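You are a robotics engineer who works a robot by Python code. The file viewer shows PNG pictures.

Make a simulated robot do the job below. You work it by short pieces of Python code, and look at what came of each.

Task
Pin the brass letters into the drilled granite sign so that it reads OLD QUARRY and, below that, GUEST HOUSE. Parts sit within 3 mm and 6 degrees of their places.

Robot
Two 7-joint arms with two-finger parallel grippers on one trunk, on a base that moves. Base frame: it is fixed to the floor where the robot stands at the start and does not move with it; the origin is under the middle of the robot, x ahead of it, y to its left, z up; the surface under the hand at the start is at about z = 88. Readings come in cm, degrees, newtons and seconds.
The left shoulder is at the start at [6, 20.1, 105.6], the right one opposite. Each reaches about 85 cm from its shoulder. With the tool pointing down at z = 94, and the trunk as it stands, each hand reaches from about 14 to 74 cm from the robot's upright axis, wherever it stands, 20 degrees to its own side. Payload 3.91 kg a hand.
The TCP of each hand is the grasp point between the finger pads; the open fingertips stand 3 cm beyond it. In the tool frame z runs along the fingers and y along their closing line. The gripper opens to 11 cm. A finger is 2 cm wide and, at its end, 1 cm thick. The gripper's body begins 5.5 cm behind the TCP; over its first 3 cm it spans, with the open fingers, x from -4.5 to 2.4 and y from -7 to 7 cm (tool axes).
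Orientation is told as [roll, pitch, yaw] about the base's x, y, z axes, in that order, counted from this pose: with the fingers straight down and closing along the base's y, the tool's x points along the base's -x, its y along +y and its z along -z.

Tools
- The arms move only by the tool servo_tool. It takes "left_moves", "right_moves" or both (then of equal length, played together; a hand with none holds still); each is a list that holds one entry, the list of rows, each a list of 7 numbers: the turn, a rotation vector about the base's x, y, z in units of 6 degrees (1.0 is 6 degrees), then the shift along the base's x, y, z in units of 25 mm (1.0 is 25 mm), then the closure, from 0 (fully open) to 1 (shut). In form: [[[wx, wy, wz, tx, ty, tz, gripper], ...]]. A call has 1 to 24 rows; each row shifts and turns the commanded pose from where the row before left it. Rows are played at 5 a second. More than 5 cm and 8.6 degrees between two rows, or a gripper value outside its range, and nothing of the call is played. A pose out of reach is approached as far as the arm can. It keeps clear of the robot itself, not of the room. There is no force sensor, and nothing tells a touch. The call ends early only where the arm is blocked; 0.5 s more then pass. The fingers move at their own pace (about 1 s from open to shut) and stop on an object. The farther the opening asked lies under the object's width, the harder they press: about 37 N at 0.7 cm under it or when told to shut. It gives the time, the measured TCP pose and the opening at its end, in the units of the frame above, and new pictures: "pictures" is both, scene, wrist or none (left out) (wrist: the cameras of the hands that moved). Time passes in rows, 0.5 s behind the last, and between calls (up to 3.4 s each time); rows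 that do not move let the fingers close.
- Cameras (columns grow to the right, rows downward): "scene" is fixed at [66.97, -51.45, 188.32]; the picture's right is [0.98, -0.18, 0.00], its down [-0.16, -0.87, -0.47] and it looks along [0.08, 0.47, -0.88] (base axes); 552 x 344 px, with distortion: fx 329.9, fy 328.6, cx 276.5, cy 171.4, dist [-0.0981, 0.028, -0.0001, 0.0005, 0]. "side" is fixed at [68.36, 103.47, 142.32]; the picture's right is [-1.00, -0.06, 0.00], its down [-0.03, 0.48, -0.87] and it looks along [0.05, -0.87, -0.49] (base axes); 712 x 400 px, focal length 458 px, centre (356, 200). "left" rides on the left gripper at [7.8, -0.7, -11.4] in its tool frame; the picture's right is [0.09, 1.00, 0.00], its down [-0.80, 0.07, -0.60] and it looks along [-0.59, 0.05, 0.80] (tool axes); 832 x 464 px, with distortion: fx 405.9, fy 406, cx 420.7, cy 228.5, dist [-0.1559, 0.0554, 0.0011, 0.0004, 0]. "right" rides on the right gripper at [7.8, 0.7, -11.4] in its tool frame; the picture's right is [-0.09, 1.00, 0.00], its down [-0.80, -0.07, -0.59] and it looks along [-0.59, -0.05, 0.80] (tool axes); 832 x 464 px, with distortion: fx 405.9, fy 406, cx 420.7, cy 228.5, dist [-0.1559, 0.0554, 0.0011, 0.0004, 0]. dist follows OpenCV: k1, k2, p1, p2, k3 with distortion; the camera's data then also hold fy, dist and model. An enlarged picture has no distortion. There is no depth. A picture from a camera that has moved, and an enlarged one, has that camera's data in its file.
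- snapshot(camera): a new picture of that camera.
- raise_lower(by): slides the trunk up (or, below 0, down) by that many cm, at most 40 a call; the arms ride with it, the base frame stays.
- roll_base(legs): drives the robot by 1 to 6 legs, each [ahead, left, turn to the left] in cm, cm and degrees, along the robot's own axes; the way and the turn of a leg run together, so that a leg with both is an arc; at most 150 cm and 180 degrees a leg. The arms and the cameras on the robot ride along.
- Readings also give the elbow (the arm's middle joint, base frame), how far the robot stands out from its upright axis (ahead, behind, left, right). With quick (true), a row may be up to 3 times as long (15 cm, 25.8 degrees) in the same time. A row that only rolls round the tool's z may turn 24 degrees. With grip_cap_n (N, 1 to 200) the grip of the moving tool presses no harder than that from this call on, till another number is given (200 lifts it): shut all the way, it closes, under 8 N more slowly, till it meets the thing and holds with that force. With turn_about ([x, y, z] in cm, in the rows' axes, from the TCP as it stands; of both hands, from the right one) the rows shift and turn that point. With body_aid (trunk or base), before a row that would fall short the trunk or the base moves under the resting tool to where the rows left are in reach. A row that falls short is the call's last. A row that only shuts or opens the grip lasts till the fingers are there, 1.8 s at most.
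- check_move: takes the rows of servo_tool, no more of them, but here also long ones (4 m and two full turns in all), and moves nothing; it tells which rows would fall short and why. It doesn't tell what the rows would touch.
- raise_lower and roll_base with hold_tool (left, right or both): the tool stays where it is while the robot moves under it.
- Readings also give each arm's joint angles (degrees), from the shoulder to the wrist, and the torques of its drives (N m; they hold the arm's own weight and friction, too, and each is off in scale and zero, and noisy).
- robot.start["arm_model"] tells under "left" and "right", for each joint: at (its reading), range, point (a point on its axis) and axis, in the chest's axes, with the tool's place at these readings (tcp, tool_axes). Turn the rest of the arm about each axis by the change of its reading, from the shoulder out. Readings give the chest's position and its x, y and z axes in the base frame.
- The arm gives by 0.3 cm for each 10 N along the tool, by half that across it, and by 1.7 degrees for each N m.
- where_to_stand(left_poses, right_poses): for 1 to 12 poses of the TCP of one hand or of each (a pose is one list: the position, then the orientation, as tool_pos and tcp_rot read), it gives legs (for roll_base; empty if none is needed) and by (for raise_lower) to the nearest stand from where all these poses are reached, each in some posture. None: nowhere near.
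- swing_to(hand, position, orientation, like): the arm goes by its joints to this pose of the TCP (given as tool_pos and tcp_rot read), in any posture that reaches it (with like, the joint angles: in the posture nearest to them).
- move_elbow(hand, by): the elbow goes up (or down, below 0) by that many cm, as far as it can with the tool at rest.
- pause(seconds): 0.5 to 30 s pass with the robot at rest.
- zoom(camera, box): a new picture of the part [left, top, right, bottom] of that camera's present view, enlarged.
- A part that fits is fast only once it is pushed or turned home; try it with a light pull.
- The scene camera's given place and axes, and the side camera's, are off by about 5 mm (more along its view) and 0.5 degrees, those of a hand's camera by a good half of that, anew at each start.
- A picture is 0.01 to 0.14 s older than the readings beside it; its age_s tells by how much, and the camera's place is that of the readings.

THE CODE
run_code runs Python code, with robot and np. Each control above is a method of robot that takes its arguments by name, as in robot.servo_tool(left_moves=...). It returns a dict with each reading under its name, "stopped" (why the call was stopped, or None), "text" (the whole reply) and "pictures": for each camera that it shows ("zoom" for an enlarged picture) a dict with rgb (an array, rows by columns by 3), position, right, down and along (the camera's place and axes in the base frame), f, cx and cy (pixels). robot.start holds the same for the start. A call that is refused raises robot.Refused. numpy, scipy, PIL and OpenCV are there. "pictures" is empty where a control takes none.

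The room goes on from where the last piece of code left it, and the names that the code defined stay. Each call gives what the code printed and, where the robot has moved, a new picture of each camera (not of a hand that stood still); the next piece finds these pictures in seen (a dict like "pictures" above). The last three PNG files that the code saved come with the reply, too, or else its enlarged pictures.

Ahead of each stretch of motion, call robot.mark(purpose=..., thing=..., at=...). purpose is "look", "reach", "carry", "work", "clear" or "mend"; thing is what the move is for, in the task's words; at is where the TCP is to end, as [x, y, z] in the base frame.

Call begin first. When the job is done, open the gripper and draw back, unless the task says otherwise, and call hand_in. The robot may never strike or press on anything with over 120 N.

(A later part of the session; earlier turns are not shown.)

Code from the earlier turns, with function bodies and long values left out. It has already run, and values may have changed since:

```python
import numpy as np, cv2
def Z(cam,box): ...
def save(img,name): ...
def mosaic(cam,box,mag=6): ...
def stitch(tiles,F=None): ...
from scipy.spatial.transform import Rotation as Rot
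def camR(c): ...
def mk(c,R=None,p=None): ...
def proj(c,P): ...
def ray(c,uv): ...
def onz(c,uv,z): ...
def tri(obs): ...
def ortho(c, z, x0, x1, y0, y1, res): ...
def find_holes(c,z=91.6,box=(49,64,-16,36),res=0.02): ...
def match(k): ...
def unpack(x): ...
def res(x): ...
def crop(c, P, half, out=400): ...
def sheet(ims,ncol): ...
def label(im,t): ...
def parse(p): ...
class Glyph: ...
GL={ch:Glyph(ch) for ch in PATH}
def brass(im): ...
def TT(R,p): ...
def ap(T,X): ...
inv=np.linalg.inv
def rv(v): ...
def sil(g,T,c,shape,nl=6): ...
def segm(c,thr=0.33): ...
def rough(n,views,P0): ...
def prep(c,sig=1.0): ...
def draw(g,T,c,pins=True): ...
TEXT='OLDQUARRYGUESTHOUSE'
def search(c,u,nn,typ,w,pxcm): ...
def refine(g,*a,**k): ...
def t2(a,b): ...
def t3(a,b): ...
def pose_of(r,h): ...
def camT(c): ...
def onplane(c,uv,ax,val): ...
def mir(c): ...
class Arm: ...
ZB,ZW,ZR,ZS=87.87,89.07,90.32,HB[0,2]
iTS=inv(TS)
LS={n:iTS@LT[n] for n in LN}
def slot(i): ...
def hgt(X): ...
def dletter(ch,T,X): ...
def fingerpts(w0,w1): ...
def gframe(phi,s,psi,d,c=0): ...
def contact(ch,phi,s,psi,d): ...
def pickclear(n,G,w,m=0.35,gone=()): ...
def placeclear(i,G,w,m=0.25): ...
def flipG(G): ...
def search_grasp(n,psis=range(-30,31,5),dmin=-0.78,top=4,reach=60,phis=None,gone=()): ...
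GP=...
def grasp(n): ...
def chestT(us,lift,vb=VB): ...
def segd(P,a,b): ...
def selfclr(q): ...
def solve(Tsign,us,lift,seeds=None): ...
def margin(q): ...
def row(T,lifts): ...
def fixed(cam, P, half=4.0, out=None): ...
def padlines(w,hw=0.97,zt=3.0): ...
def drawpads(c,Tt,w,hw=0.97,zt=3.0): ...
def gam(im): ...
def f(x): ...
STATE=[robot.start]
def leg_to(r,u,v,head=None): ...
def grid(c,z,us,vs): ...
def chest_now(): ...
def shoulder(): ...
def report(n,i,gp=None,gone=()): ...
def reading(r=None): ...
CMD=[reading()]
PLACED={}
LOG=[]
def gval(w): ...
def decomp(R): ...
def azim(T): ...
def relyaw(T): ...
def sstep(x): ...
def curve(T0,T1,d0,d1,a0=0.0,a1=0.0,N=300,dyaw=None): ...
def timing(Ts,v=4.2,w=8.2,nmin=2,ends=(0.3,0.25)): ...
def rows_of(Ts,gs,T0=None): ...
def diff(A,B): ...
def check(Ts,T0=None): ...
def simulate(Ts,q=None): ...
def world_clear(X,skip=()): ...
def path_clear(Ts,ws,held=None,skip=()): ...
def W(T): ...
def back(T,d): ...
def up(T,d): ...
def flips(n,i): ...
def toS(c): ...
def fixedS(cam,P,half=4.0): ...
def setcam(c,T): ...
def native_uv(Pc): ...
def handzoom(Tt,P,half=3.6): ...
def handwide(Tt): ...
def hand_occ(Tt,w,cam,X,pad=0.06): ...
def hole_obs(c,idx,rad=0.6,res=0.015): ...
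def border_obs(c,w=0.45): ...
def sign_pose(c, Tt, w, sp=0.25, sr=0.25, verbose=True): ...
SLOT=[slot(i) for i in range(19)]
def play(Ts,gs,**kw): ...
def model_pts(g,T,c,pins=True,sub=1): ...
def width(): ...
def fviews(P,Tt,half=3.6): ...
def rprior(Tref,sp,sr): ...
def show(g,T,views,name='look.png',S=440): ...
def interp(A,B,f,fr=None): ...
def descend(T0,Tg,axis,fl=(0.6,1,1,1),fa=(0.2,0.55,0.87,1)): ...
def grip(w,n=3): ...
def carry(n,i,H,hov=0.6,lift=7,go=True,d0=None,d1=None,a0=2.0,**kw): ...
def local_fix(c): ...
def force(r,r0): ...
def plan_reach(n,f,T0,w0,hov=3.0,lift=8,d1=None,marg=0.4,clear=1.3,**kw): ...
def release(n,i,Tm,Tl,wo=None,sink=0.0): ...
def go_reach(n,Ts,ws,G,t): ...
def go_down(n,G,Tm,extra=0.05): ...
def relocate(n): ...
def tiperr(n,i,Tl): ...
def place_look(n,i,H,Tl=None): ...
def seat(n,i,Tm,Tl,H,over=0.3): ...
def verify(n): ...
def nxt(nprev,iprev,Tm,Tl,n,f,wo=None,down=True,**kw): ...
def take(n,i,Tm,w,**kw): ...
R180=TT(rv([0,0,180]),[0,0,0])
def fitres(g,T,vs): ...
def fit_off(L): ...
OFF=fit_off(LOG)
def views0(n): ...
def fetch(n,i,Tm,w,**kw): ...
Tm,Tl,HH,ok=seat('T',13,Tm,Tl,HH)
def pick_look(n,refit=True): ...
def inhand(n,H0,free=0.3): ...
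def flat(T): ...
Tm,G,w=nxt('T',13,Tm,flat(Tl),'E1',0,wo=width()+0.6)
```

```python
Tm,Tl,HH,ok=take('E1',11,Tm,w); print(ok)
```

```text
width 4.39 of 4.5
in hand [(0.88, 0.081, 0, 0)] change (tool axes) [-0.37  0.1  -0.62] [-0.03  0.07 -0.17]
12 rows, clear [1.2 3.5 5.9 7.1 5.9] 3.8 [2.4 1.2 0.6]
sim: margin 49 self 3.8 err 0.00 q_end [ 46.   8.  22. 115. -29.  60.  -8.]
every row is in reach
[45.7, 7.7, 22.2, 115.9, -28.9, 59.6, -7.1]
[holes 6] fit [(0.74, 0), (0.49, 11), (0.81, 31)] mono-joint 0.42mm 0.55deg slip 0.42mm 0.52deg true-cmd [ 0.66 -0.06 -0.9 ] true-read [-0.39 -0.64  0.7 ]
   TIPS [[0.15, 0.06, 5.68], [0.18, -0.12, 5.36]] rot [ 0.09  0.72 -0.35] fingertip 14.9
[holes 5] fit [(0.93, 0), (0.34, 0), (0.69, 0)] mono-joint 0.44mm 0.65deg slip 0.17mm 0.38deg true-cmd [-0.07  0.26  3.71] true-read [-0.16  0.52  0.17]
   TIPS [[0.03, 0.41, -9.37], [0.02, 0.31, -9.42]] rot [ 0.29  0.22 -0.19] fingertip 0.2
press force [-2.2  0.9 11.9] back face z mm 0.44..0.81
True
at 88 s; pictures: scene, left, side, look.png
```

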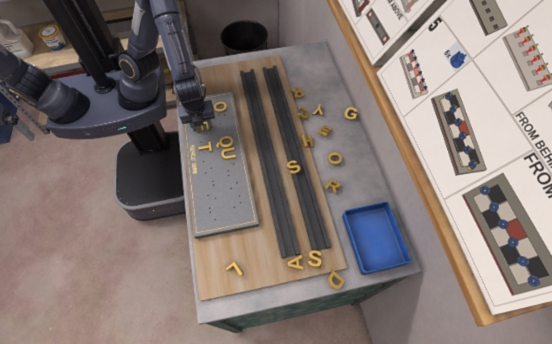

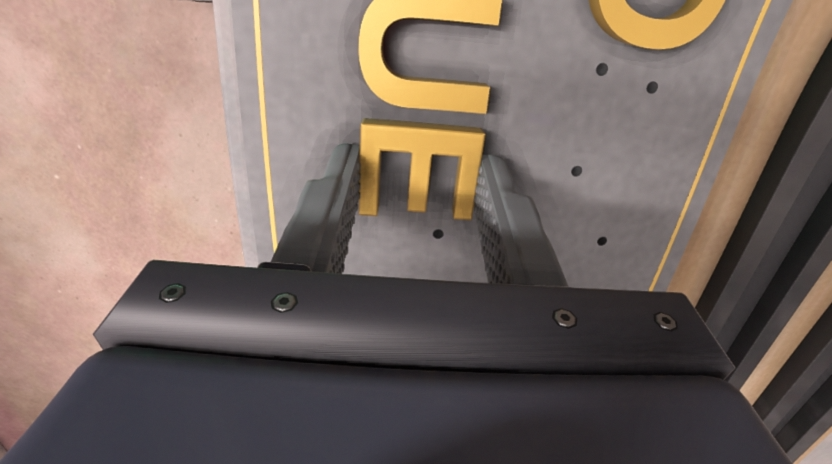

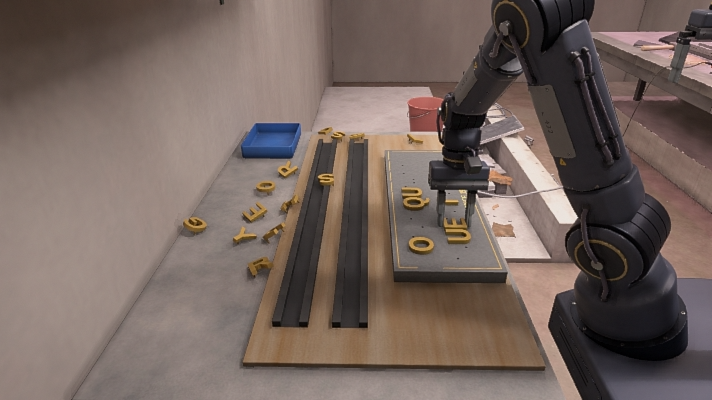

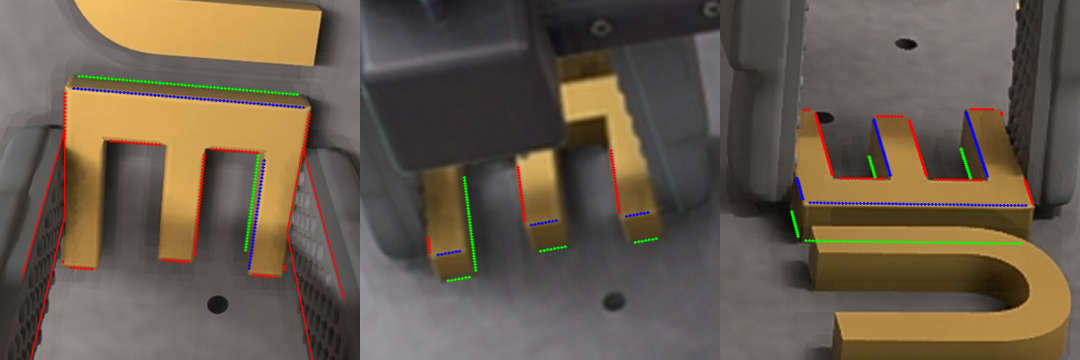

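```python
VB=-41.87
def chestT(us,lift,vb=None): return TT(np.eye(3),[us-5.82,VB,105.6-ZS+lift])
GP.update({'U3':(0,0.1,-23,-0.72),'Y':(0,1.55,0,-0.7),'E2':(90,0.3,-10,-0.6),'H':(90,1.0,16,-0.72),'O2':(90,0,0,-0.7),'S1':(90,0,0,-0.7),'L':(90,-1.2,0,-0.7),'D':(90,0.1,5,-0.7),'A':(90,0,0,-0.7)})
USS=[-24,-20,-16,-12,-8,-4,0,4,8,12,16,20,24]
def row(T):
    o=[]
    for us in USS:
        q=solve(T,us,0); o.append('  .' if q is None else ('%3d'%margin(q) if selfclr(q)>1.0 else '  x'))
    return ' '.join(o)
print('         '+' '.join('%3d'%u for u in USS))
for n,sl in [('R1',[6]),('U3',[16]),('Y',[8]),('G',[9]),('E2',[18]),('H',[14]),('O2',[15]),('S1',[12]),('R2',[7]),('L',[1]),('A',[5]),('S2',[17]),('D',[2])]:
    G_,_=grasp(n)
    for f,g in enumerate((G_,flipG(G_))):
        print('%-2s%d pick '%(n,f),row(LS[n]@g),' | s%-2d'%sl[0],row(SLOT[sl[0]]@g))
```

```text
-24 -20 -16 -12  -8  -4   0   4   8  12  16  20  24
R10 pick   23  20  16  12   8   4   .   .   .   .   .   .   .  | s6   51  54  56  59  61  63  66  61  52  44  37  31  26
R11 pick   28  30  31  31  30  26   .   .   .   .   .   .   .  | s6   14  15  16  18  21  27  35  44  51  43  36  30  25
U30 pick    x   x   x   x   x   x   x   x   .   .   .   .   .  | s16  48  47  43  39  34  27  20  13   4   .   .   7  16
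U31 pick    3   3   7  11  15  19  22  21   .   .   .   .   .  | s16  48  50  52  54  54  55  55  54  52  45  38  32  27
Y 0 pick   51  46  41  36  31  27  22  18  14  10   .   .   .  | s8   52  56  59  61  59  56  50  43  34  23  10   3   5
Y 1 pick   51  46  40  35  30  25  21  16  12   9   .   .   .  | s8   52  56  59  62  64  67  69  70  68  60  51  43  36
G 0 pick    .  55  51  47  43  38  33  29  25   .   .   .   .  | s9   41  32  25  23  20  17  13   7   3   .   .   .   .
G 1 pick    .   .   3   3   5  10  14  19  22   .   .   .   .  | s9   40  31  24  21  19  17  14  11   8   4   3   .   .
E20 pick   39  39  39  35  31  27  23   .   .   .   .   .   .  | s18  67  70  73  75  77  79  80  74  69  61  51  41  33
E21 pick   30  34  38  35  31  27  23   .   .   .   .   .   .  | s18   8   7   6   6   7  11  19  30  45  59  50  40  31
H 0 pick    .   .   .  12   9   5   3   3   .   3   4   7  10  | s14  48  51  53  55  57  59  62  59  46  35  27  21  20
H 1 pick    .   .   .   x   x   x   x  24  25  25  24   x   x  | s14   3   3   3   4   8  15  24  37  45  34  26  20  19
O20 pick    .   .   .   .   .  32  35  36  37  36  32  27  23  | s15  64  66  68  70  72  71  63  53  42  34  27  24  21
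O21 pick    .   .   .   .   .  32  35  36  37  36  31  27  23  | s15   4   4   6  10  18  30  45  51  42  33  26  21  19
S10 pick   44  48  51  54  56  57  54  49  44  39  34  29  24  | s12  72  71  63  52  42  34  27  23  21  12   .   .   .
S11 pick   44  42  39  35  31  25  20  14   8   3   .   3   8  | s12  19  31  45  51  41  32  25  21  19  17  15  12   9
R20 pick    .   .   .   .   .  26  29  30  30  30  29  27  25  | s7   46  50  53  56  58  61  63  65  63  54  46  38  32
R21 pick    .   .   .   .   .  21  26  30  30  30  29  27  25  | s7   15  14  15  15  17  20  26  33  42  53  45  38  32
L 0 pick    .  33  43  49  54  58  61  64  66  68  70  72  76  | s1   57  49  41  35  29  24  19  15  12   8   3   .   .
L 1 pick    .  33  43  49  54  58  55  52  50  48  47  48  52  | s1   56  48  41  34  28  23  20  16  14  11   9   6   3
A 0 pick    .   .   .   .   .   .  13  22  28  33  37  40  43  | s5   63  65  67  69  70  62  53  46  39  32  27  22  18
A 1 pick    .   .   .   .   .   .   x  22  28  33  37  40  43  | s5   18  21  25  31  39  50  53  45  38  32  27  22  18
S20 pick    .   .   .   .   .   .  35  41  46  50  53  55  57  | s17  57  60  63  65  67  69  71  72  67  57  46  37  30
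S21 pick    .   .   .   .   .   .  18  17  15  13  10   7   3  | s17   6   5   4   4   5   8  15  25  39  55  45  36  28
D 0 pick    .   .   .   .   .   .   .   .   .   .   .   .  18  | s2   67  65  56  48  40  34  28  23  19  15  11   8   4
D 1 pick    .   .   .   .   .   .   .   .   .   .   .   .  18  | s2   32  42  53  47  40  33  28  23  20  16  13  11   8
at 88 s; pictures: none, as the robot has not moved
```

```python
_chest=chest_now; CH_OV=[None]
def chest_now(): return _chest() if CH_OV[0] is None else CH_OV[0]
CH_OV[0]=chestT(-7,0)
for n,i in [('U3',16),('G',9),('R1',6),('Y',8),('E2',18),('S1',12),('L',1)]:
    report(n,i); G_,_=grasp(n)
    for f,g in enumerate((G_,flipG(G_))):
        q=solve(LS[n]@g,-7,0); q2=solve(SLOT[i]@g,-7,0)
        print('    f',f,'relyaw pick %.0f place %.0f'%(relyaw(LS[n]@g),relyaw(SLOT[i]@g)),None if q is None else (np.round(q).astype(int).tolist(),round(selfclr(q),1)),None if q2 is None else np.round(q2).astype(int).tolist())
CH_OV[0]=chestT(10,0)
for gp in [(0,0.0,-15,-0.7),(0,0,15,-0.7),(0,0.4,-20,-0.7),(0,-0.4,20,-0.7),(90,0.1,5,-.7),(90,0.1,15,-.7)]: report('D',2,gp)
CH_OV[0]=None
```

```text
U3 (0, 0.1, -23, -0.72) w 3.93 h 0.70 ov 1.72 edge 0.00 D pick 61.9 (dz 6.6) place 34.8 clr [0.63 2.5  8.02] wall f1 5.2 body [8.3, 8.3] {15: -0.44, 17: -0.26}
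    f 0 relyaw pick -22 place -144 ([90, 47, -6, 35, -3, 91, -23], np.float64(0.9)) [52, 7, 3, 115, 2, 60, -139]
    f 1 relyaw pick 158 place 36 ([89, 47, -11, 35, 1, 91, 156], np.float64(4.6)) [50, 7, 2, 115, 2, 60, 40]
G (110, 0.55, -10, -0.65) w 4.76 h 0.50 ov -0.04 edge 0.34 D pick 62.0 (dz 3.6) place 26.7 clr [0.07 9.   1.26] wall f1 0.9 body [6.0, 6.0] {}
    f 0 relyaw pick -15 place -117 ([87, 50, -7, 35, -3, 44, -12], np.float64(4.6)) [109, -5, -34, 132, 29, 50, -143]
    f 1 relyaw pick 165 place 63 ([85, 50, -14, 35, 4, 44, 165], np.float64(4.6)) [110, -5, -33, 132, 29, 50, 37]
R1 (90, -0.9, 8, -0.68) w 4.50 h 0.50 ov 0.61 edge 0.29 D pick 62.2 (dz 5.9) place 34.0 clr [0.1  4.65 5.81] wall f1 8.9 body [7.4, 7.4] {}
    f 0 relyaw pick -165 place -52 ([101, 49, -2, 34, -10, 85, -165], np.float64(4.6)) [46, 4, -1, 117, -25, 53, -31]
    f 1 relyaw pick 15 place 128 ([99, 49, -8, 34, -4, 84, 14], np.float64(1.7)) [45, 4, -2, 117, -25, 53, 149]
Y (0, 1.55, 0, -0.7) w 0.94 h 0.70 ov 1.57 edge 0.03 D pick 56.7 (dz 5.9) place 37.8 clr [ 0.62  2.9  10.14] wall f1 10.1 body [5.8, 5.8] {}
    f 0 relyaw pick 54 place -132 ([98, 36, -1, 59, 8, 48, 50], np.float64(4.6)) [34, 11, -1, 109, -21, 50, -113]
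    f 1 relyaw pick -126 place 48 ([100, 36, 2, 58, 6, 48, -129], np.float64(4.6)) [33, 11, -2, 109, -21, 49, 67]
E2 (90, 0.3, -10, -0.6) w 4.50 h 0.60 ov 1.94 edge 0.00 D pick 62.4 (dz 5.0) place 32.6 clr [0.03 2.69 8.65] wall f1 4.7 body [6.6, 6.6] {}
    f 0 relyaw pick -51 place -36 ([99, 50, 11, 33, 17, 80, -54], np.float64(3.1)) [29, 6, 0, 120, -21, 37, -15]
    f 1 relyaw pick 129 place 144 ([98, 50, 9, 33, 19, 80, 126], np.float64(4.6)) [26, 6, -3, 120, -20, 37, 164]
S1 (90, 0, 0, -0.7) w 4.63 h 0.70 ov 0.77 edge 0.02 D pick 50.1 (dz 8.4) place 20.6 clr [ 0.2   9.   24.15] wall f1 18.6 body [8.7, 8.7] {}
    f 0 relyaw pick 31 place -93 ([65, 24, -3, 79, -7, 58, 36], np.float64(4.2)) [89, -23, -4, 143, -1, 39, -92]
    f 1 relyaw pick -149 place 87 ([68, 24, 1, 79, -9, 58, -142], np.float64(4.6)) [90, -23, -4, 143, -1, 39, 87]
L (90, -1.2, 0, -0.7) w 4.50 h 0.70 ov 0.87 edge 0.02 D pick 50.8 (dz 7.0) place 29.3 clr [ 0.63  9.   48.05] wall f1 51.6 body [8.2, 8.2] {}
    f 0 relyaw pick -86 place -111 ([5, 40, -15, 77, -31, 60, -68], np.float64(4.6)) [101, -7, -13, 127, 10, 42, -120]
    f 1 relyaw pick 94 place 69 ([4, 40, -17, 77, -30, 59, 112], np.float64(4.6)) [101, -7, -13, 127, 10, 42, 59]
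D (0, 0.0, -15, -0.7) w 4.01 h 0.50 ov 0.63 edge 0.01 D pick 75.8 (dz 3.3) place 39.4 clr [0.12 5.68 8.51] wall f1 8.5 body [2.1, 2.1] {}
D (0, 0, 15, -0.7) w 4.01 h 0.50 ov 0.63 edge 0.01 D pick 64.7 (dz 6.7) place 30.4 clr [-0.36  5.51 14.72] wall f1 16.9 body [4.5, 4.5] {}
D (0, 0.4, -20, -0.7) w 4.01 h 0.60 ov 0.63 edge 0.02 D pick 77.0 (dz 2.4) place 40.6 clr [0.18 5.31 7.67] wall f1 7.7 body [1.7, 1.7] {1: 0.18}
D (0, -0.4, 20, -0.7) w 4.01 h 0.60 ov 0.63 edge 0.01 D pick 63.1 (dz 6.7) place 29.3 clr [ 0.15  5.78 15.32] wall f1 18.2 body [4.7, 4.7] {}
D (90, 0.1, 5, -0.7) w 4.50 h 0.60 ov 0.77 edge 0.13 D pick 70.1 (dz 5.9) place 33.5 clr [ 0.15  2.69 13.44] wall f1 14.1 body [5.0, 4.9] {}
D (90, 0.1, 15, -0.7) w 4.50 h 0.40 ov 0.75 edge 0.14 D pick 69.4 (dz 6.1) place 31.2 clr [ 0.33  2.81 15.2 ] wall f1 17.6 body [6.3, 6.2] {}
at 88 s; pictures: none, as the robot has not moved
```

```python
def shift(T,d): return TT(np.eye(3),d)@T
def drive(us,v=-41.9):
    r=STATE[-1]; Cn=_chest(); Cb=np.mean([ap(iTS,s['chest position']) for s in STATE[-8:]],0)
    hd=np.degrees(np.arctan2(Cn[1,0],Cn[0,0])); d=rv([0,0,-hd])@np.array([us-5.82-Cb[0],v-Cb[1],0])
    print('leg',np.round(d[:2],2),'heading off',round(hd,2))
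    r=robot.roll_base(legs=[[float(d[0]),float(d[1]),0.0]]); STATE.append(r); CMD[0]=reading()
    print(r['stopped'],{k:v for k,v in r.items() if k not in robot.start and k!='pictures'},'shoulder',np.round(shoulder(),2),r['robot x, y, heading']); return r
G,w=grasp('E2'); Tp=shift(back(LS['E2']@G,3),[-29.8,-9,6])
PLACED[11]=flat(Tl); wo=width()+0.65
Ts=timing(curve(Tm,Tp,[0,0,10],[0,-4,0],2.0,0)); print(len(Ts),path_clear(Ts,wo)); simulate(Ts); t=check(Ts); print(t); assert 'every row' in t
print('drive clear',path_clear([shift(Tp,[x,0,0]) for x in range(0,31,3)],5.3).min())
release('E1',11,Tm,flat(Tl),wo,sink=0.0)
robot.mark(purpose='reach',thing='brass letter E',at=W(LS['E2']@G))
play(Ts,[gval(wo)]*3+[gval(w+0.8)]*(len(Ts)-3))
r=drive(-7)
```

```text
14 [0.4 2.6 4.5 5.5 5.9 6.1 7.1 7.6 7.7 7.2 6.9 6.6 6.9 7.2]
sim: margin 35 self 3.8 err 0.00 q_end [ 86.  26. -22.  64.  38.  80. -68.]
every row is in reach
drive clear 5.3
leg [29.88 -0.07] heading off -0.08
None {} shoulder [ -6.71 -21.74  13.99] [14.7, 21.53, -88.0]
at 94 s; pictures: scene, right, left, side
```

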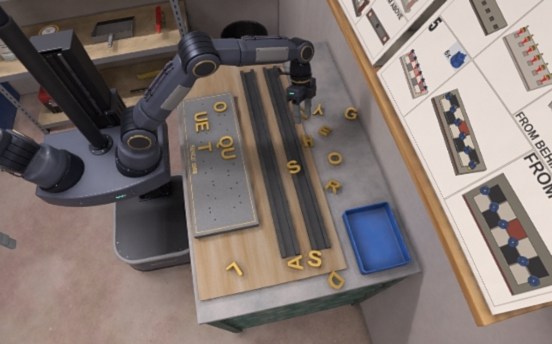

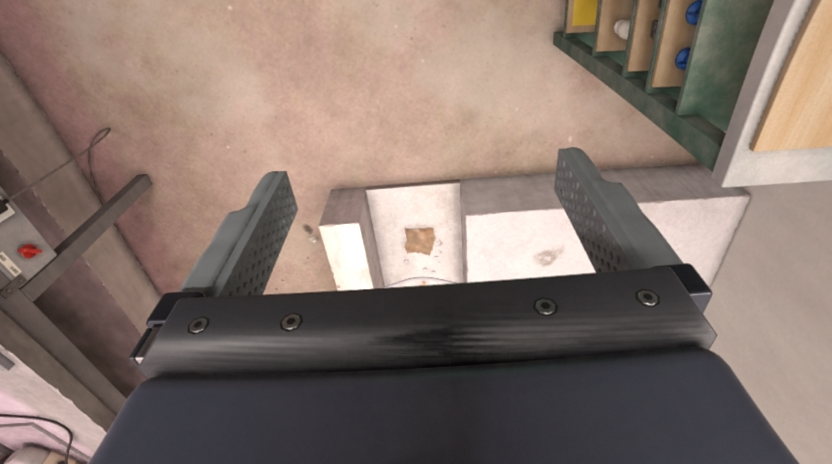

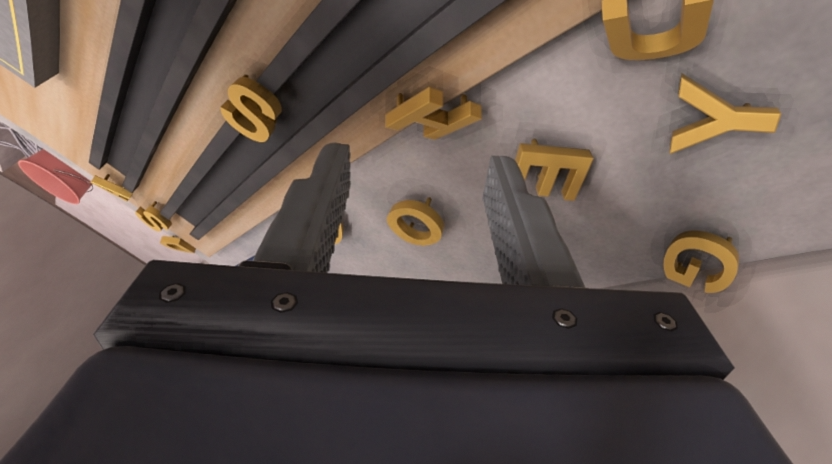

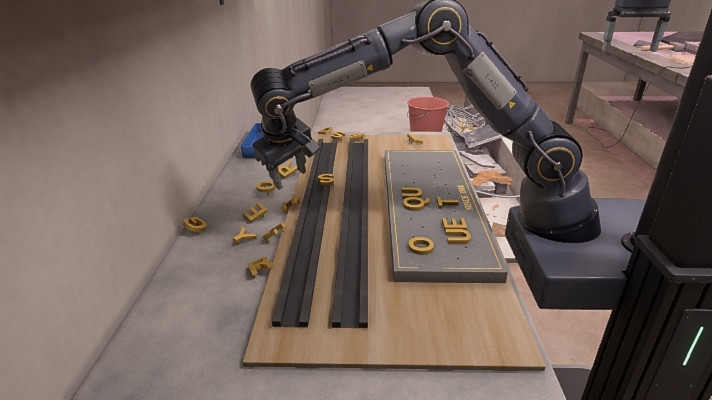

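```python
def survey(idx=None,pic=True):
    Tr=reading(); ims=[]
    for i in (idx or sorted(PLACED)):
        g=GL[TEXT[i]]; P=SLOT[i][:3,3]-[0,0,.4]; fv=[]
        for k in ('scene','side'):
            c,e=local_fix(fixedS(k,P,4.2)); v=crop(c,P,3.8,320); v['occ']=(Tr,width()); fv.append(v)
        T,_,_,st=refine(g,SLOT[i],fv,ws=(.2,.12,.08,.06,.05),pins=False,prior=rprior(SLOT[i],0.3,5))
        print(i,TEXT[i],[s[0] for s in st],*diff(T,SLOT[i])); ims+= [cv2.resize(draw(g,T,v,False),(220,220),interpolation=cv2.INTER_AREA) for v in fv]
        if max(s[0] for s in st)>0.6: PLACED[i]=flat(T)
    save(sheet(ims,6) if pic else np.zeros((8,8,3)),'survey.png')
survey()
Tr=reading()
for nm,T in (('as is',LS['H']),('turned',LS['H']@R180)):
    hv=crop(handzoom(Tr,T[:3,3],3.8),T[:3,3]-[0,0,.4],3.7,560); hv['occ']=(Tr,width())
    T2,_,_,st=refine(GL['H'],T,[hv],ws=(.4,.3,.2,.12,.08,.06,.05)); print(nm,st,fitres(GL['H'],T2,[hv])); save(draw(GL['H'],T2,hv),'h_%s.png'%nm[0])
```

```text
0 O [0.55, 0.95] [-0.08 -0.44  0.  ] [-0.   -0.04  0.02]
3 Q [0.72, 0.96] [ 0.23 -0.38  0.01] [-0.06 -0.06 -0.05]
4 U [0.84, 0.84] [0.27 0.06 0.03] [ 0.01  0.03 -0.1 ]
10 U [0.61, 0.94] [ 0.06 -0.39 -0.01] [-0.07 -0.07  0.2 ]
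11 E [0.65, 0.58] [0.21 0.12 0.16] [ 0.05 -0.1  -0.15]
13 T [0.6, 0.83] [-0.1  -0.48  0.03] [-0.14 -0.52 -0.26]
as is [(0.86, 0.081, 23, 29)] [0.121]
turned [(0.78, 0.102, 27, 23)] [0.159]
at 94 s; pictures: survey.png, h_a.png, h_t.png
```

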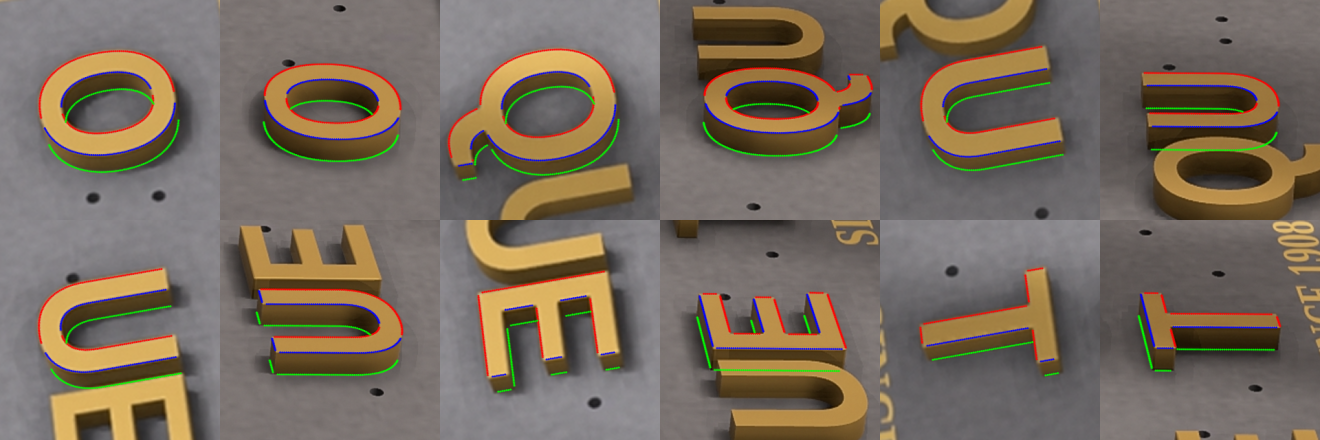

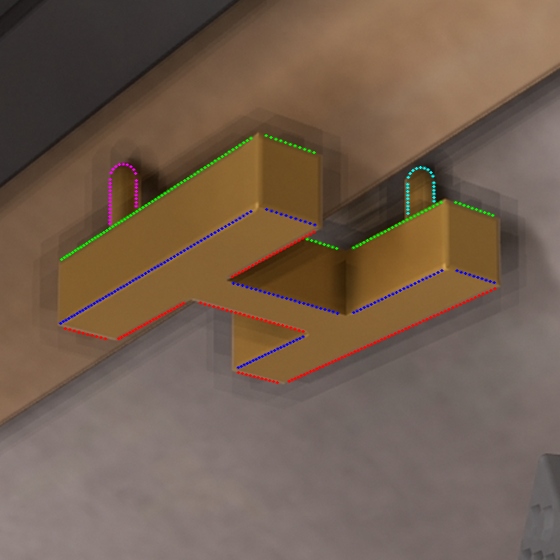

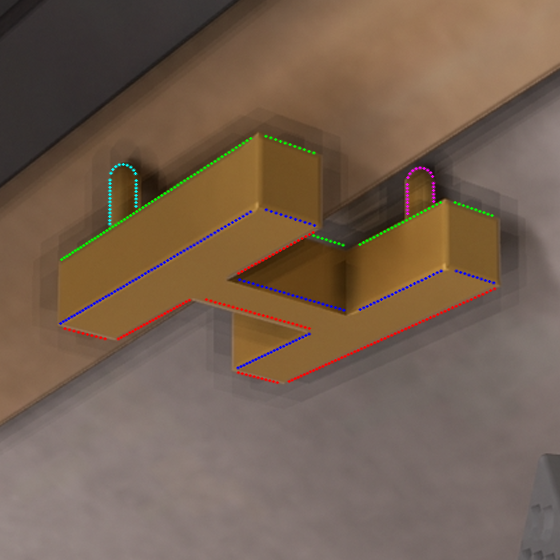

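```python
def register(ns):
    Tr=reading(); ds=[]
    for n in ns:
        T=LS[n]; hv=crop(handzoom(Tr,T[:3,3],3.9),T[:3,3]-[0,0,.4],3.8,520); hv['occ']=(Tr,width())
        T2,_,_,st=refine(GL[n[0]],T,[hv],ws=(.5,.4,.3,.2,.12,.08,.06,.05)); d=T[:3,3]-T2[:3,3]; print(n,st[0][0],np.round(d*10,1),diff(T,T2)[1])
        if st[0][0]>0.7: ds.append(d)
    return np.mean(ds,0)
d=register(['S1','G','O2']); OFF=TT(np.eye(3),d)@OFF; CMD[0]=reading(); NLOG=len(LOG)
def first(n,f):
    assert verify(n)
    G,w=grasp(n); G=flipG(G) if f else G; Tg=LS[n]@G; Th=back(Tg,3)
    Ts=timing(curve(CMD[0],Th,[0,0,0],-Tg[:3,2]*3,0,1.0)); print(path_clear(Ts,w+.8)); simulate(Ts); t=check(Ts+[Tg]); print(t)
    go_reach(n,Ts,[w+.8]*len(Ts),G,t); Tm=pick_look(n); return go_down(n,G,Tm,extra=0.0),G,w
GP['E2']=(90,0.4,-9,-0.58); report('E2',18)
Tm,G,w=first('E2',0)
```

```text
S1 0.96 [ 0.4 -1.  -1.3] [-0.01 -0.05 -0.16]
G 0.93 [ 0.9  0.1 -1.2] [ 0.02 -0.12 -0.17]
O2 0.94 [ 0.4 -0.7 -1.1] [-0.03  0.07 -0.37]
E2 (90, 0.4, -9, -0.58) w 4.50 h 0.60 ov 1.87 edge 0.00 D pick 62.7 (dz 5.3) place 32.8 clr [0.07 2.76 8.25] wall f1 4.4 body [6.7, 6.7] {}
check E2 [0.5, 0.78] [ 0.13  0.09 -0.02] [-0.36  0.35 -0.18]
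[7.3 5.9 5.4 4.1 3.2 2.4]
sim: margin 25 self 2.5 err 0.00 q_end [ 93.  50. -16.  27.  38.  89. -58.]
every row is in reach
hand view [(0.92, 0.07, 10, 0)] true-reading [-0.12  0.39  1.  ] [ 0.19 -0.02 -0.02] true-cmd [ 0.21 -0.05 -0.09]
clear [1.8 0.9 0.4 0. ]
hand view [(0.91, 0.066, 16, 0)] true-reading [-0.36  0.49  0.58] [ 0.12 -0.   -0.03] true-cmd [-0.89 -0.16  0.75]
tool minus grasp, tool axes mm [ 0.49  0.23 -1.04] clear [0.1]
at 97 s; pictures: scene, left, side, look.png
```

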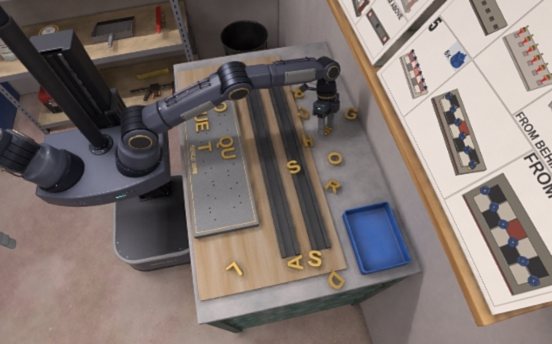

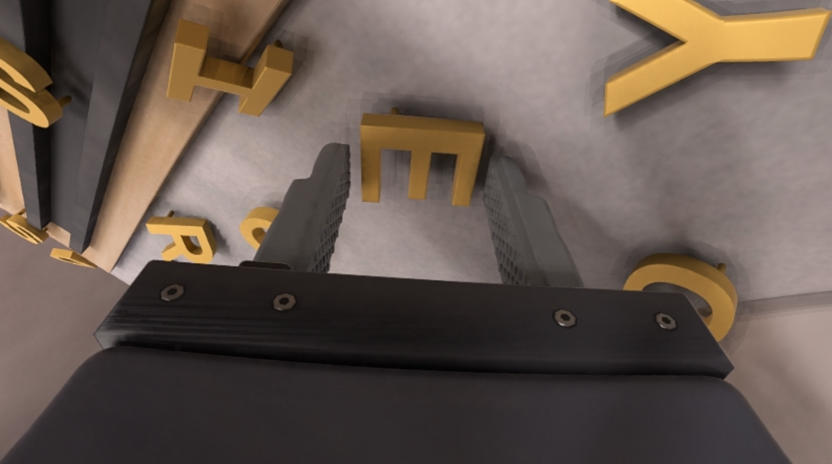

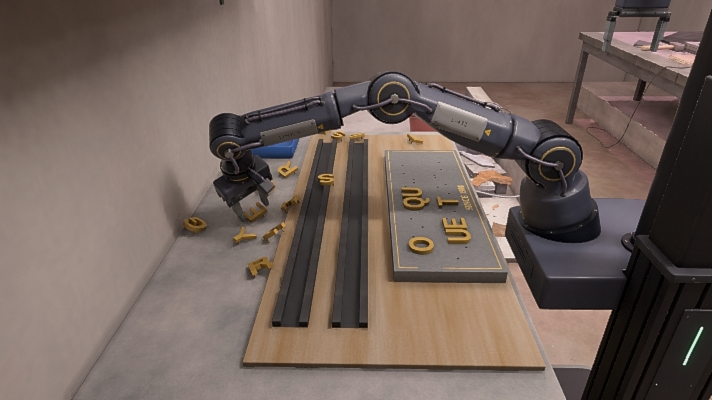

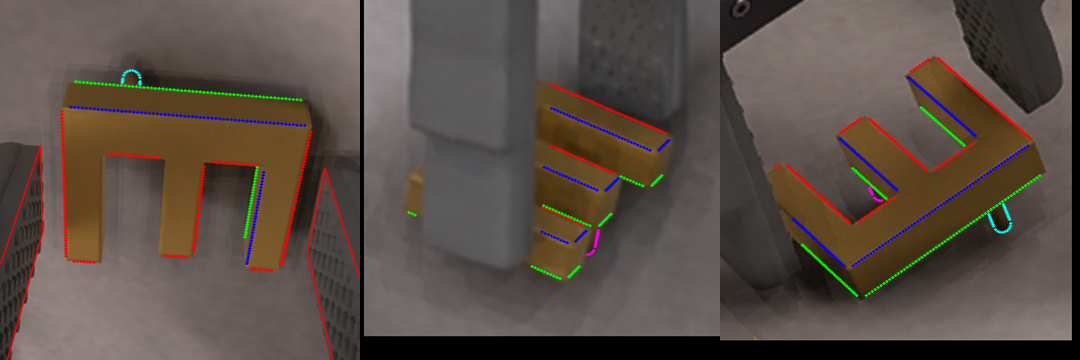

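```python
def fetch(n,i,Tm,w,sink=0.0,wtol=0.3,**kw):
    Tn=back(Tm,-sink); H0_=inv(Tn)@LS[n]
    r=play([Tn,Tn],[gval(w+0.1),gval(max(w-0.9,0))]); print('width',r['left_width'],'of',round(w,2)); assert abs(r['left_width']-w)<wtol,'width'
    H=inhand(n,H0_); d=diff(H,H0_); assert np.linalg.norm(d[0])<3.5 and np.linalg.norm(d[1])<6,'shifted in the grip'
    r=carry(n,i,H,**kw); print(r['left_joint angles'])
    return place_look(n,i,H)
def take(n,i,Tm,w,**kw):
    Tm,Tl,H=fetch(n,i,Tm,w,**kw); return seat(n,i,Tm,Tl,H)
Tm,Tl,HH,ok=take('E2',18,Tm,w,sink=0.08,d0=[0,-3,10]); print(ok)
```

```text
width 4.42 of 4.5
in hand [(0.88, 0.077, 10, 0)] change (tool axes) [0.64 0.02 0.38] [0.43 0.45 0.35]
16 rows, clear [1.1 2.5 2.5 3.2 4.7] 4.3 [3.2 1.6 0.6]
sim: margin 30 self 3.0 err 0.00 q_end [ 38.   4.  11. 119. -22.  41. -14.]
every row is in reach
[41.6, 3.4, 14.9, 119.4, -22.1, 41.0, -13.3]
[holes 5] fit [(0.78, 14), (0.51, 0), (0.74, 35)] mono-joint 0.83mm 0.44deg slip 0.40mm 0.18deg true-cmd [ 1.29  0.26 -0.57] true-read [-0.03 -0.75  0.48]
   TIPS [[1.86, 0.25, 4.99], [1.75, 0.43, 5.18]] rot [ 0.17 -0.31  0.42] fingertip 19.0
[holes 4] fit [(0.77, 14), (0.5, 0), (0.77, 36)] mono-joint 0.79mm 0.60deg slip 0.09mm 1.03deg true-cmd [-0.16 -0.42  0.7 ] true-read [0.44 0.06 1.98]
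   TIPS [[-0.74, -0.11, 3.39], [-0.74, -0.17, 2.9]] rot [ 0.41  1.22 -0.08] fingertip 17.1
[holes 5] fit [(0.83, 0), (0.51, 0), (0.78, 0)] mono-joint 0.54mm 0.35deg slip 0.15mm 1.04deg true-cmd [-0.05  0.37  3.06] true-read [0.3  0.59 0.27]
   TIPS [[-0.01, 0.3, -10.01], [0.0, 0.21, -9.68]] rot [-0.04 -0.71 -0.14] fingertip 4.1
press force [-1.5  1.2 10.2] back face z mm -0.07..0.41
True
at 104 s; pictures: scene, left, side, look.png
```

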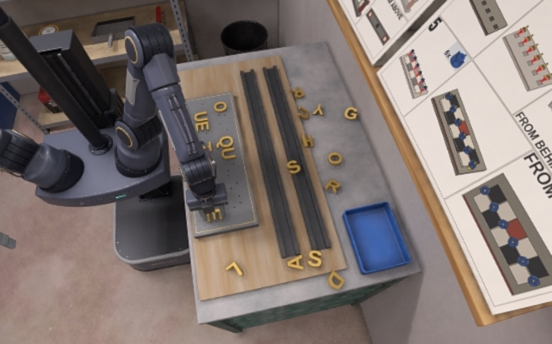

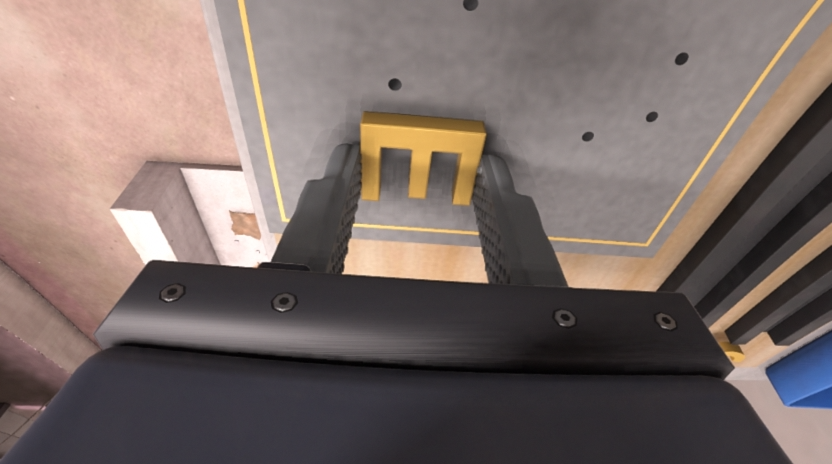

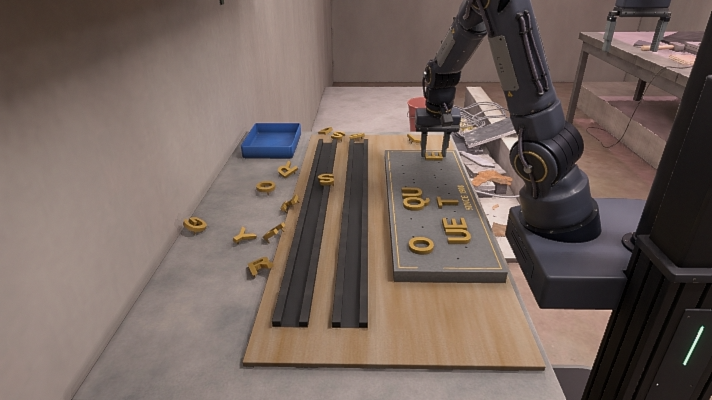

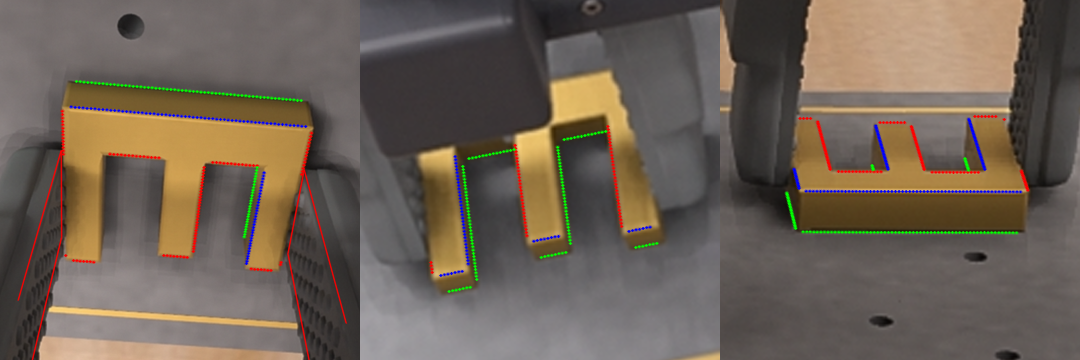

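```python
report('G',9,(110,0.6,-11,-0.66)); print(np.round(contact('G',*GP['G'])['pa'],2))
Tm,G,w=nxt('E2',18,Tm,flat(Tl),'G',0)
```

```text
G (110, 0.6, -11, -0.66) w 4.76 h 0.60 ov -0.04 edge 0.38 D pick 61.7 (dz 3.4) place 27.1 clr [0.08 9.   1.22] wall f1 1.2 body [5.9, 5.9] {}
[[-0.36  0.13  0.6   2.07  0.38]
 [ 0.17  0.8   0.6   1.24  0.  ]]
check G [0.57, 0.93] [ 0.08  0.04 -0.02] [ 0.02 -0.    0.04]
G 18 rows, clear [0.8 3.  4.6 6.1] 5.8 [4.7 3.2 2.3]
sim: margin 46 self 4.6 err 0.00 q_end [ 83.  44. -16.  44.   7.  41. -17.]
every row is in reach
[85.2, 42.5, -11.3, 45.3, 2.3, 40.3, -15.0] elbow z 121.01 chest z 105.53
hand view [(0.93, 0.018, 1, 4)] true-reading [-0.13  1.75  0.81] [-0.03 -0.03  0.02] true-cmd [-1.69  0.21  0.56]
clear [1.8 0.8 0.4 0. ]
hand view [(0.94, 0.018, 5, 2)] true-reading [-0.39  0.87  2.07] [ 0.01 -0.08  0.04] true-cmd [ 0.22 -0.03 -0.66]
tool minus grasp, tool axes mm [ 0.28 -0.37  1.01] clear [-0.]
at 111 s; pictures: scene, left, side, look.png
```

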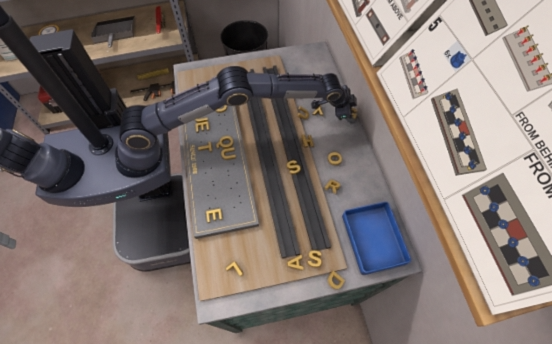

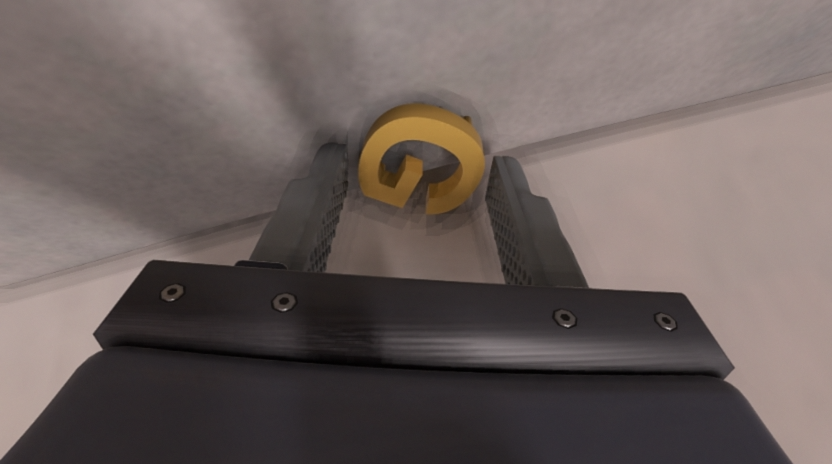

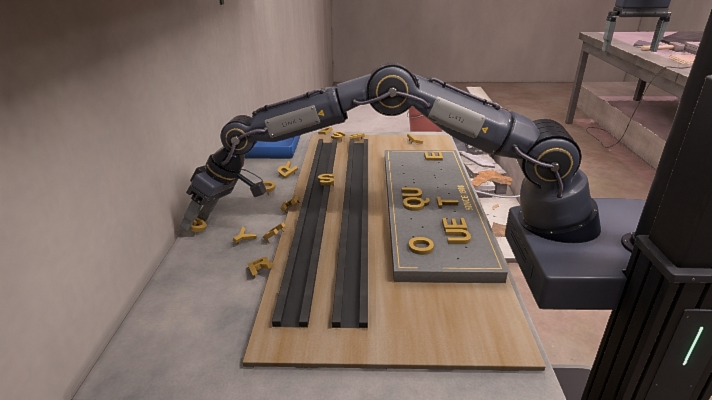

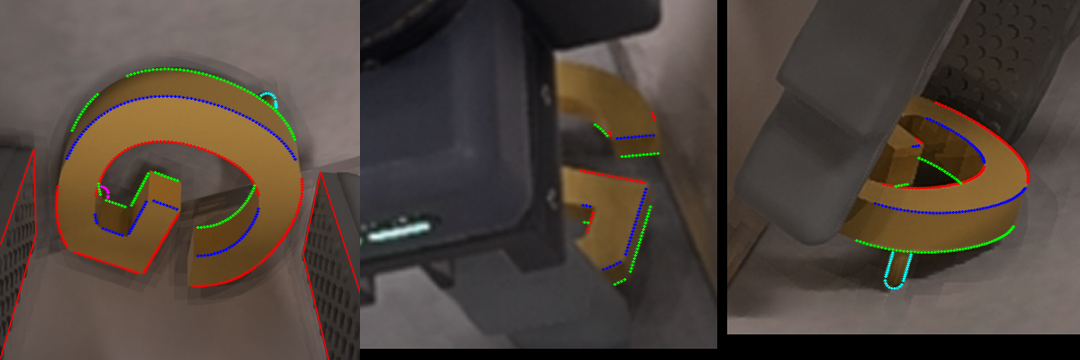

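```python
Tm,Tl,HH,ok=take('G',9,Tm,w,d0=[0,-5,11]); print(ok)
```

```text
width 4.64 of 4.76
in hand [(0.93, 0.02, 6, 3)] change (tool axes) [ 0.03 -0.44 -0.57] [ 0.12 -0.18  0.15]
17 rows, clear [1.1 3.1 4.8 4.9 5.5] 3.5 [2.4 1.2 0.6]
sim: margin 33 self 4.6 err 0.00 q_end [  82.  -13.  -59.  130.   19.   51. -133.]
every row is in reach
[109.3, -7.2, -36.0, 130.1, 26.6, 53.8, -142.3]
[holes 0] fit [(0.89, 16), (0.52, 4), (0.89, 46)] mono-joint 0.38mm 0.26deg slip 0.23mm 0.12deg true-cmd [ 0.42 -0.29  0.02] true-read [-1.06 -0.84  1.56]
   TIPS [[0.4, -0.59, 5.76], [0.52, -0.32, 5.84]] rot [-0.13 -0.05  0.43] fingertip 16.8
[holes 0] fit [(0.95, 0), (0.61, 0), (0.95, 0)] mono-joint 0.07mm 0.09deg slip 0.19mm 0.05deg true-cmd [0.29 0.04 2.82] true-read [0.13 0.07 1.08]
   TIPS [[0.34, 0.07, -9.99], [0.3, 0.07, -10.02]] rot [ 0.09 -0.   -0.  ] fingertip 0.7
press force [-0.5  2.1  6.8] back face z mm -0.04..0.03
True
at 118 s; pictures: scene, left, side, look.png
```

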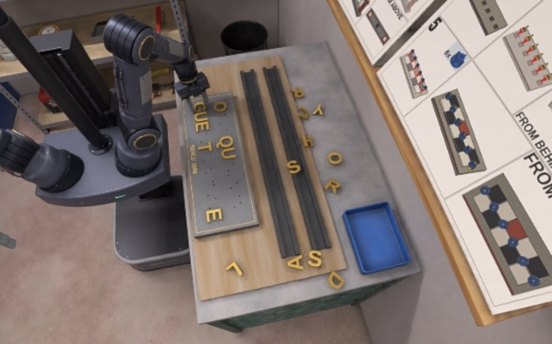

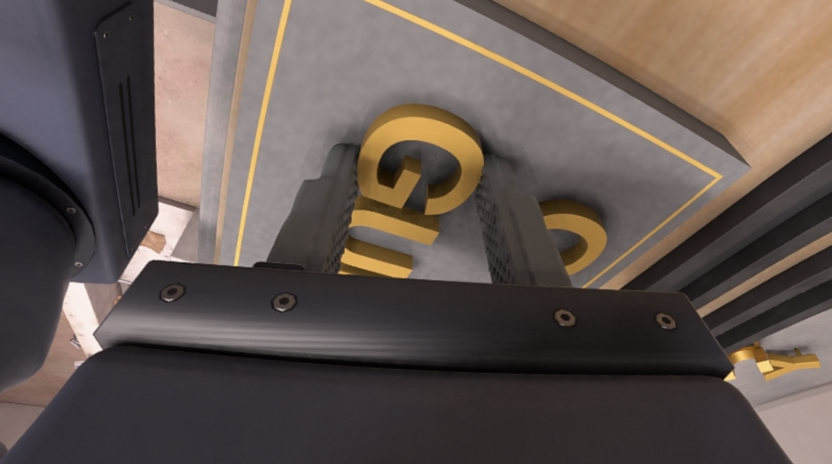

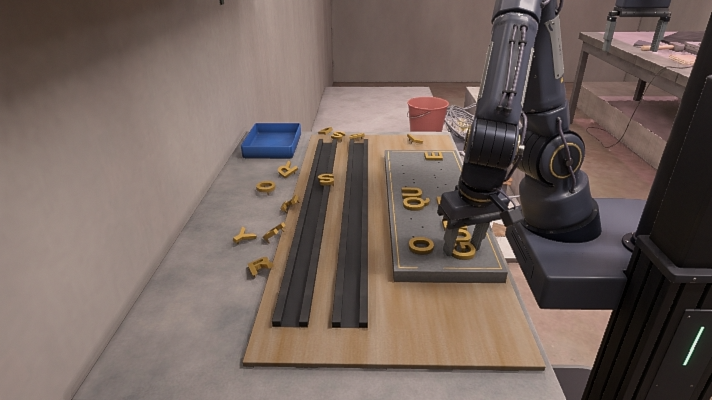

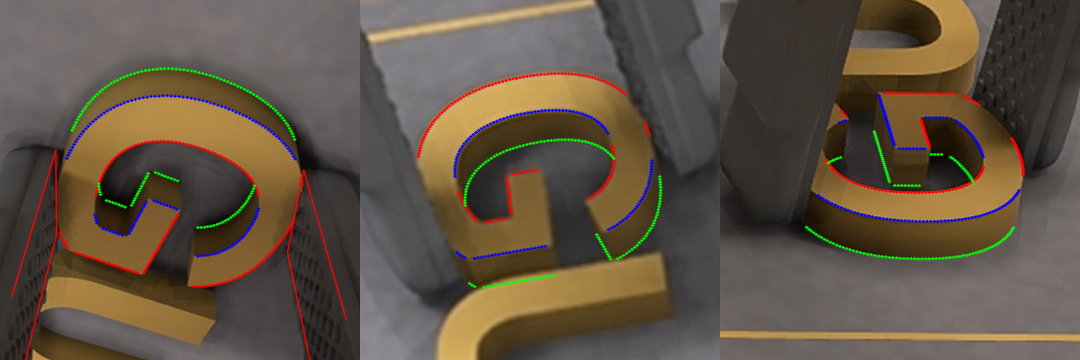

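```python
GP['U3']=(0,0.2,-25,-0.72); report('U3',16)
OFF=fit_off(LOG[NLOG:])
Tm,G,w=nxt('G',9,Tm,flat(Tl),'U3',0)
```

```text
U3 (0, 0.2, -25, -0.72) w 3.93 h 0.70 ov 1.61 edge 0.01 D pick 61.3 (dz 6.8) place 35.1 clr [0.61 2.33 8.78] wall f1 5.5 body [8.2, 8.2] {15: -0.44, 17: -0.27}
OFF [-0.032  0.263 -0.166 -0.009  0.04   0.12 ] rms [0.41 0.74 0.61 0.07 0.06 0.03]
check U3 [0.78, 0.52] [-0.05 -0.05  0.09] [0.07 0.07 0.07]
U3 14 rows, clear [0.5 2.8 4.7 5.6] 5.5 [4.4 2.9 2. ]
sim: margin 20 self 0.4 err 0.00 q_end [ 84.  47. -28.  33.  15.  94. -29.]
every row is in reach
[89.1, 44.3, -10.8, 34.7, 1.1, 92.2, -25.0] elbow z 120.22 chest z 105.66
hand view [(0.96, 0.02, 0, 0)] true-reading [-0.32 -0.27  0.11] [-0.12 -0.07 -0.14] true-cmd [ 0.26  0.98 -1.23]
clear [1.4 0.6 0.4 0.4]
hand view [(0.88, 0.019, 0, 0)] true-reading [-0.51  0.41 -0.14] [-0.1  -0.03 -0.03] true-cmd [ 0.01 -0.76  1.15]
tool minus grasp, tool axes mm [ 0.97 -0.22 -0.47] clear [0.4]
at 124 s; pictures: scene, left, side, look.png
```

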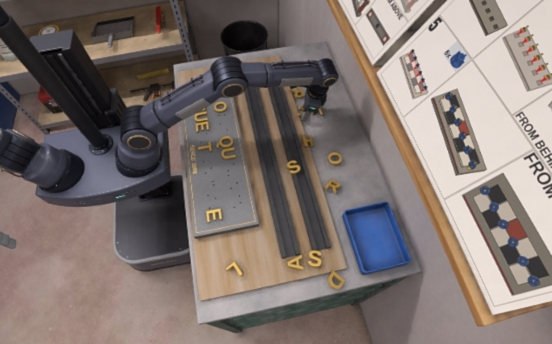

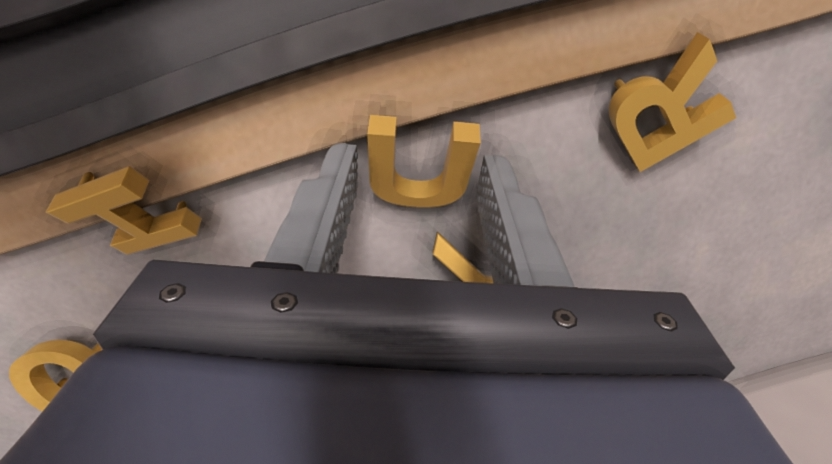

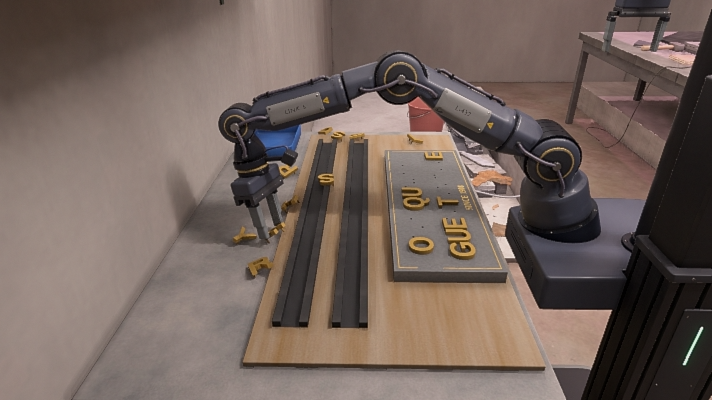

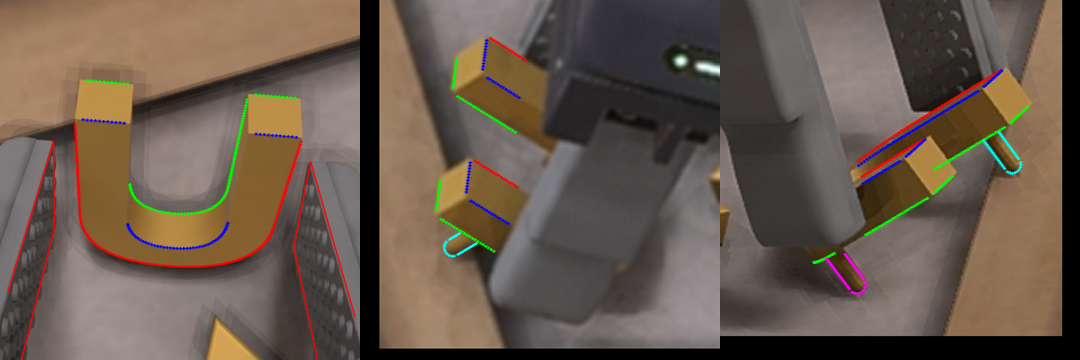

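```python
_timing=timing
def timing(Ts,**kw):
    o=_timing(Ts,**kw)
    if len(o)>24:
        o2=_timing(Ts,v=4.8,w=8.5,ends=(0.4,0.3))
        if len(o2)<=24: return o2
    return o
Tm,Tl,HH,ok=take('U3',16,Tm,w,d0=[0,-3,10]); print(ok)
```

```text
width 3.85 of 3.93
in hand [(0.89, 0.017, 0, 0)] change (tool axes) [ 0.34 -0.26 -0.02] [-0.29 -0.06 -0.1 ]
23 rows, clear [1.2 2.2 3.  3.4 4.1] 4.0 [3.1 1.6 0.6]
sim: margin 28 self 1.4 err 0.00 q_end [  59.    5.   10.  114.    3.   65. -140.]
every row is in reach
[65.7, 4.9, 17.4, 114.0, 1.8, 65.5, -139.0]
[holes 7] fit [(0.88, 0), (0.7, 0), (0.82, 36)] mono-joint 0.04mm 0.03deg slip 0.19mm 0.09deg true-cmd [ 0.76 -0.22  1.35] true-read [ 0.11 -0.58  0.9 ]
   TIPS [[0.48, -0.31, 7.33], [0.37, -0.4, 7.11]] rot [-0.05  0.41 -0.21] fingertip 19.1
[holes 8] fit [(0.88, 0), (0.77, 0), (0.8, 0)] mono-joint 0.29mm 0.11deg slip 0.08mm 0.12deg true-cmd [ 0.16 -0.21  3.01] true-read [ 0.11 -0.16  0.01]
   TIPS [[0.38, -0.45, -9.98], [0.32, -0.46, -9.97]] rot [-0.05  0.   -0.07] fingertip 2.1
press force [ 0.8 -0.5 10.9] back face z mm 0.01..0.05
True
at 131 s; pictures: scene, left, side, look.png
```

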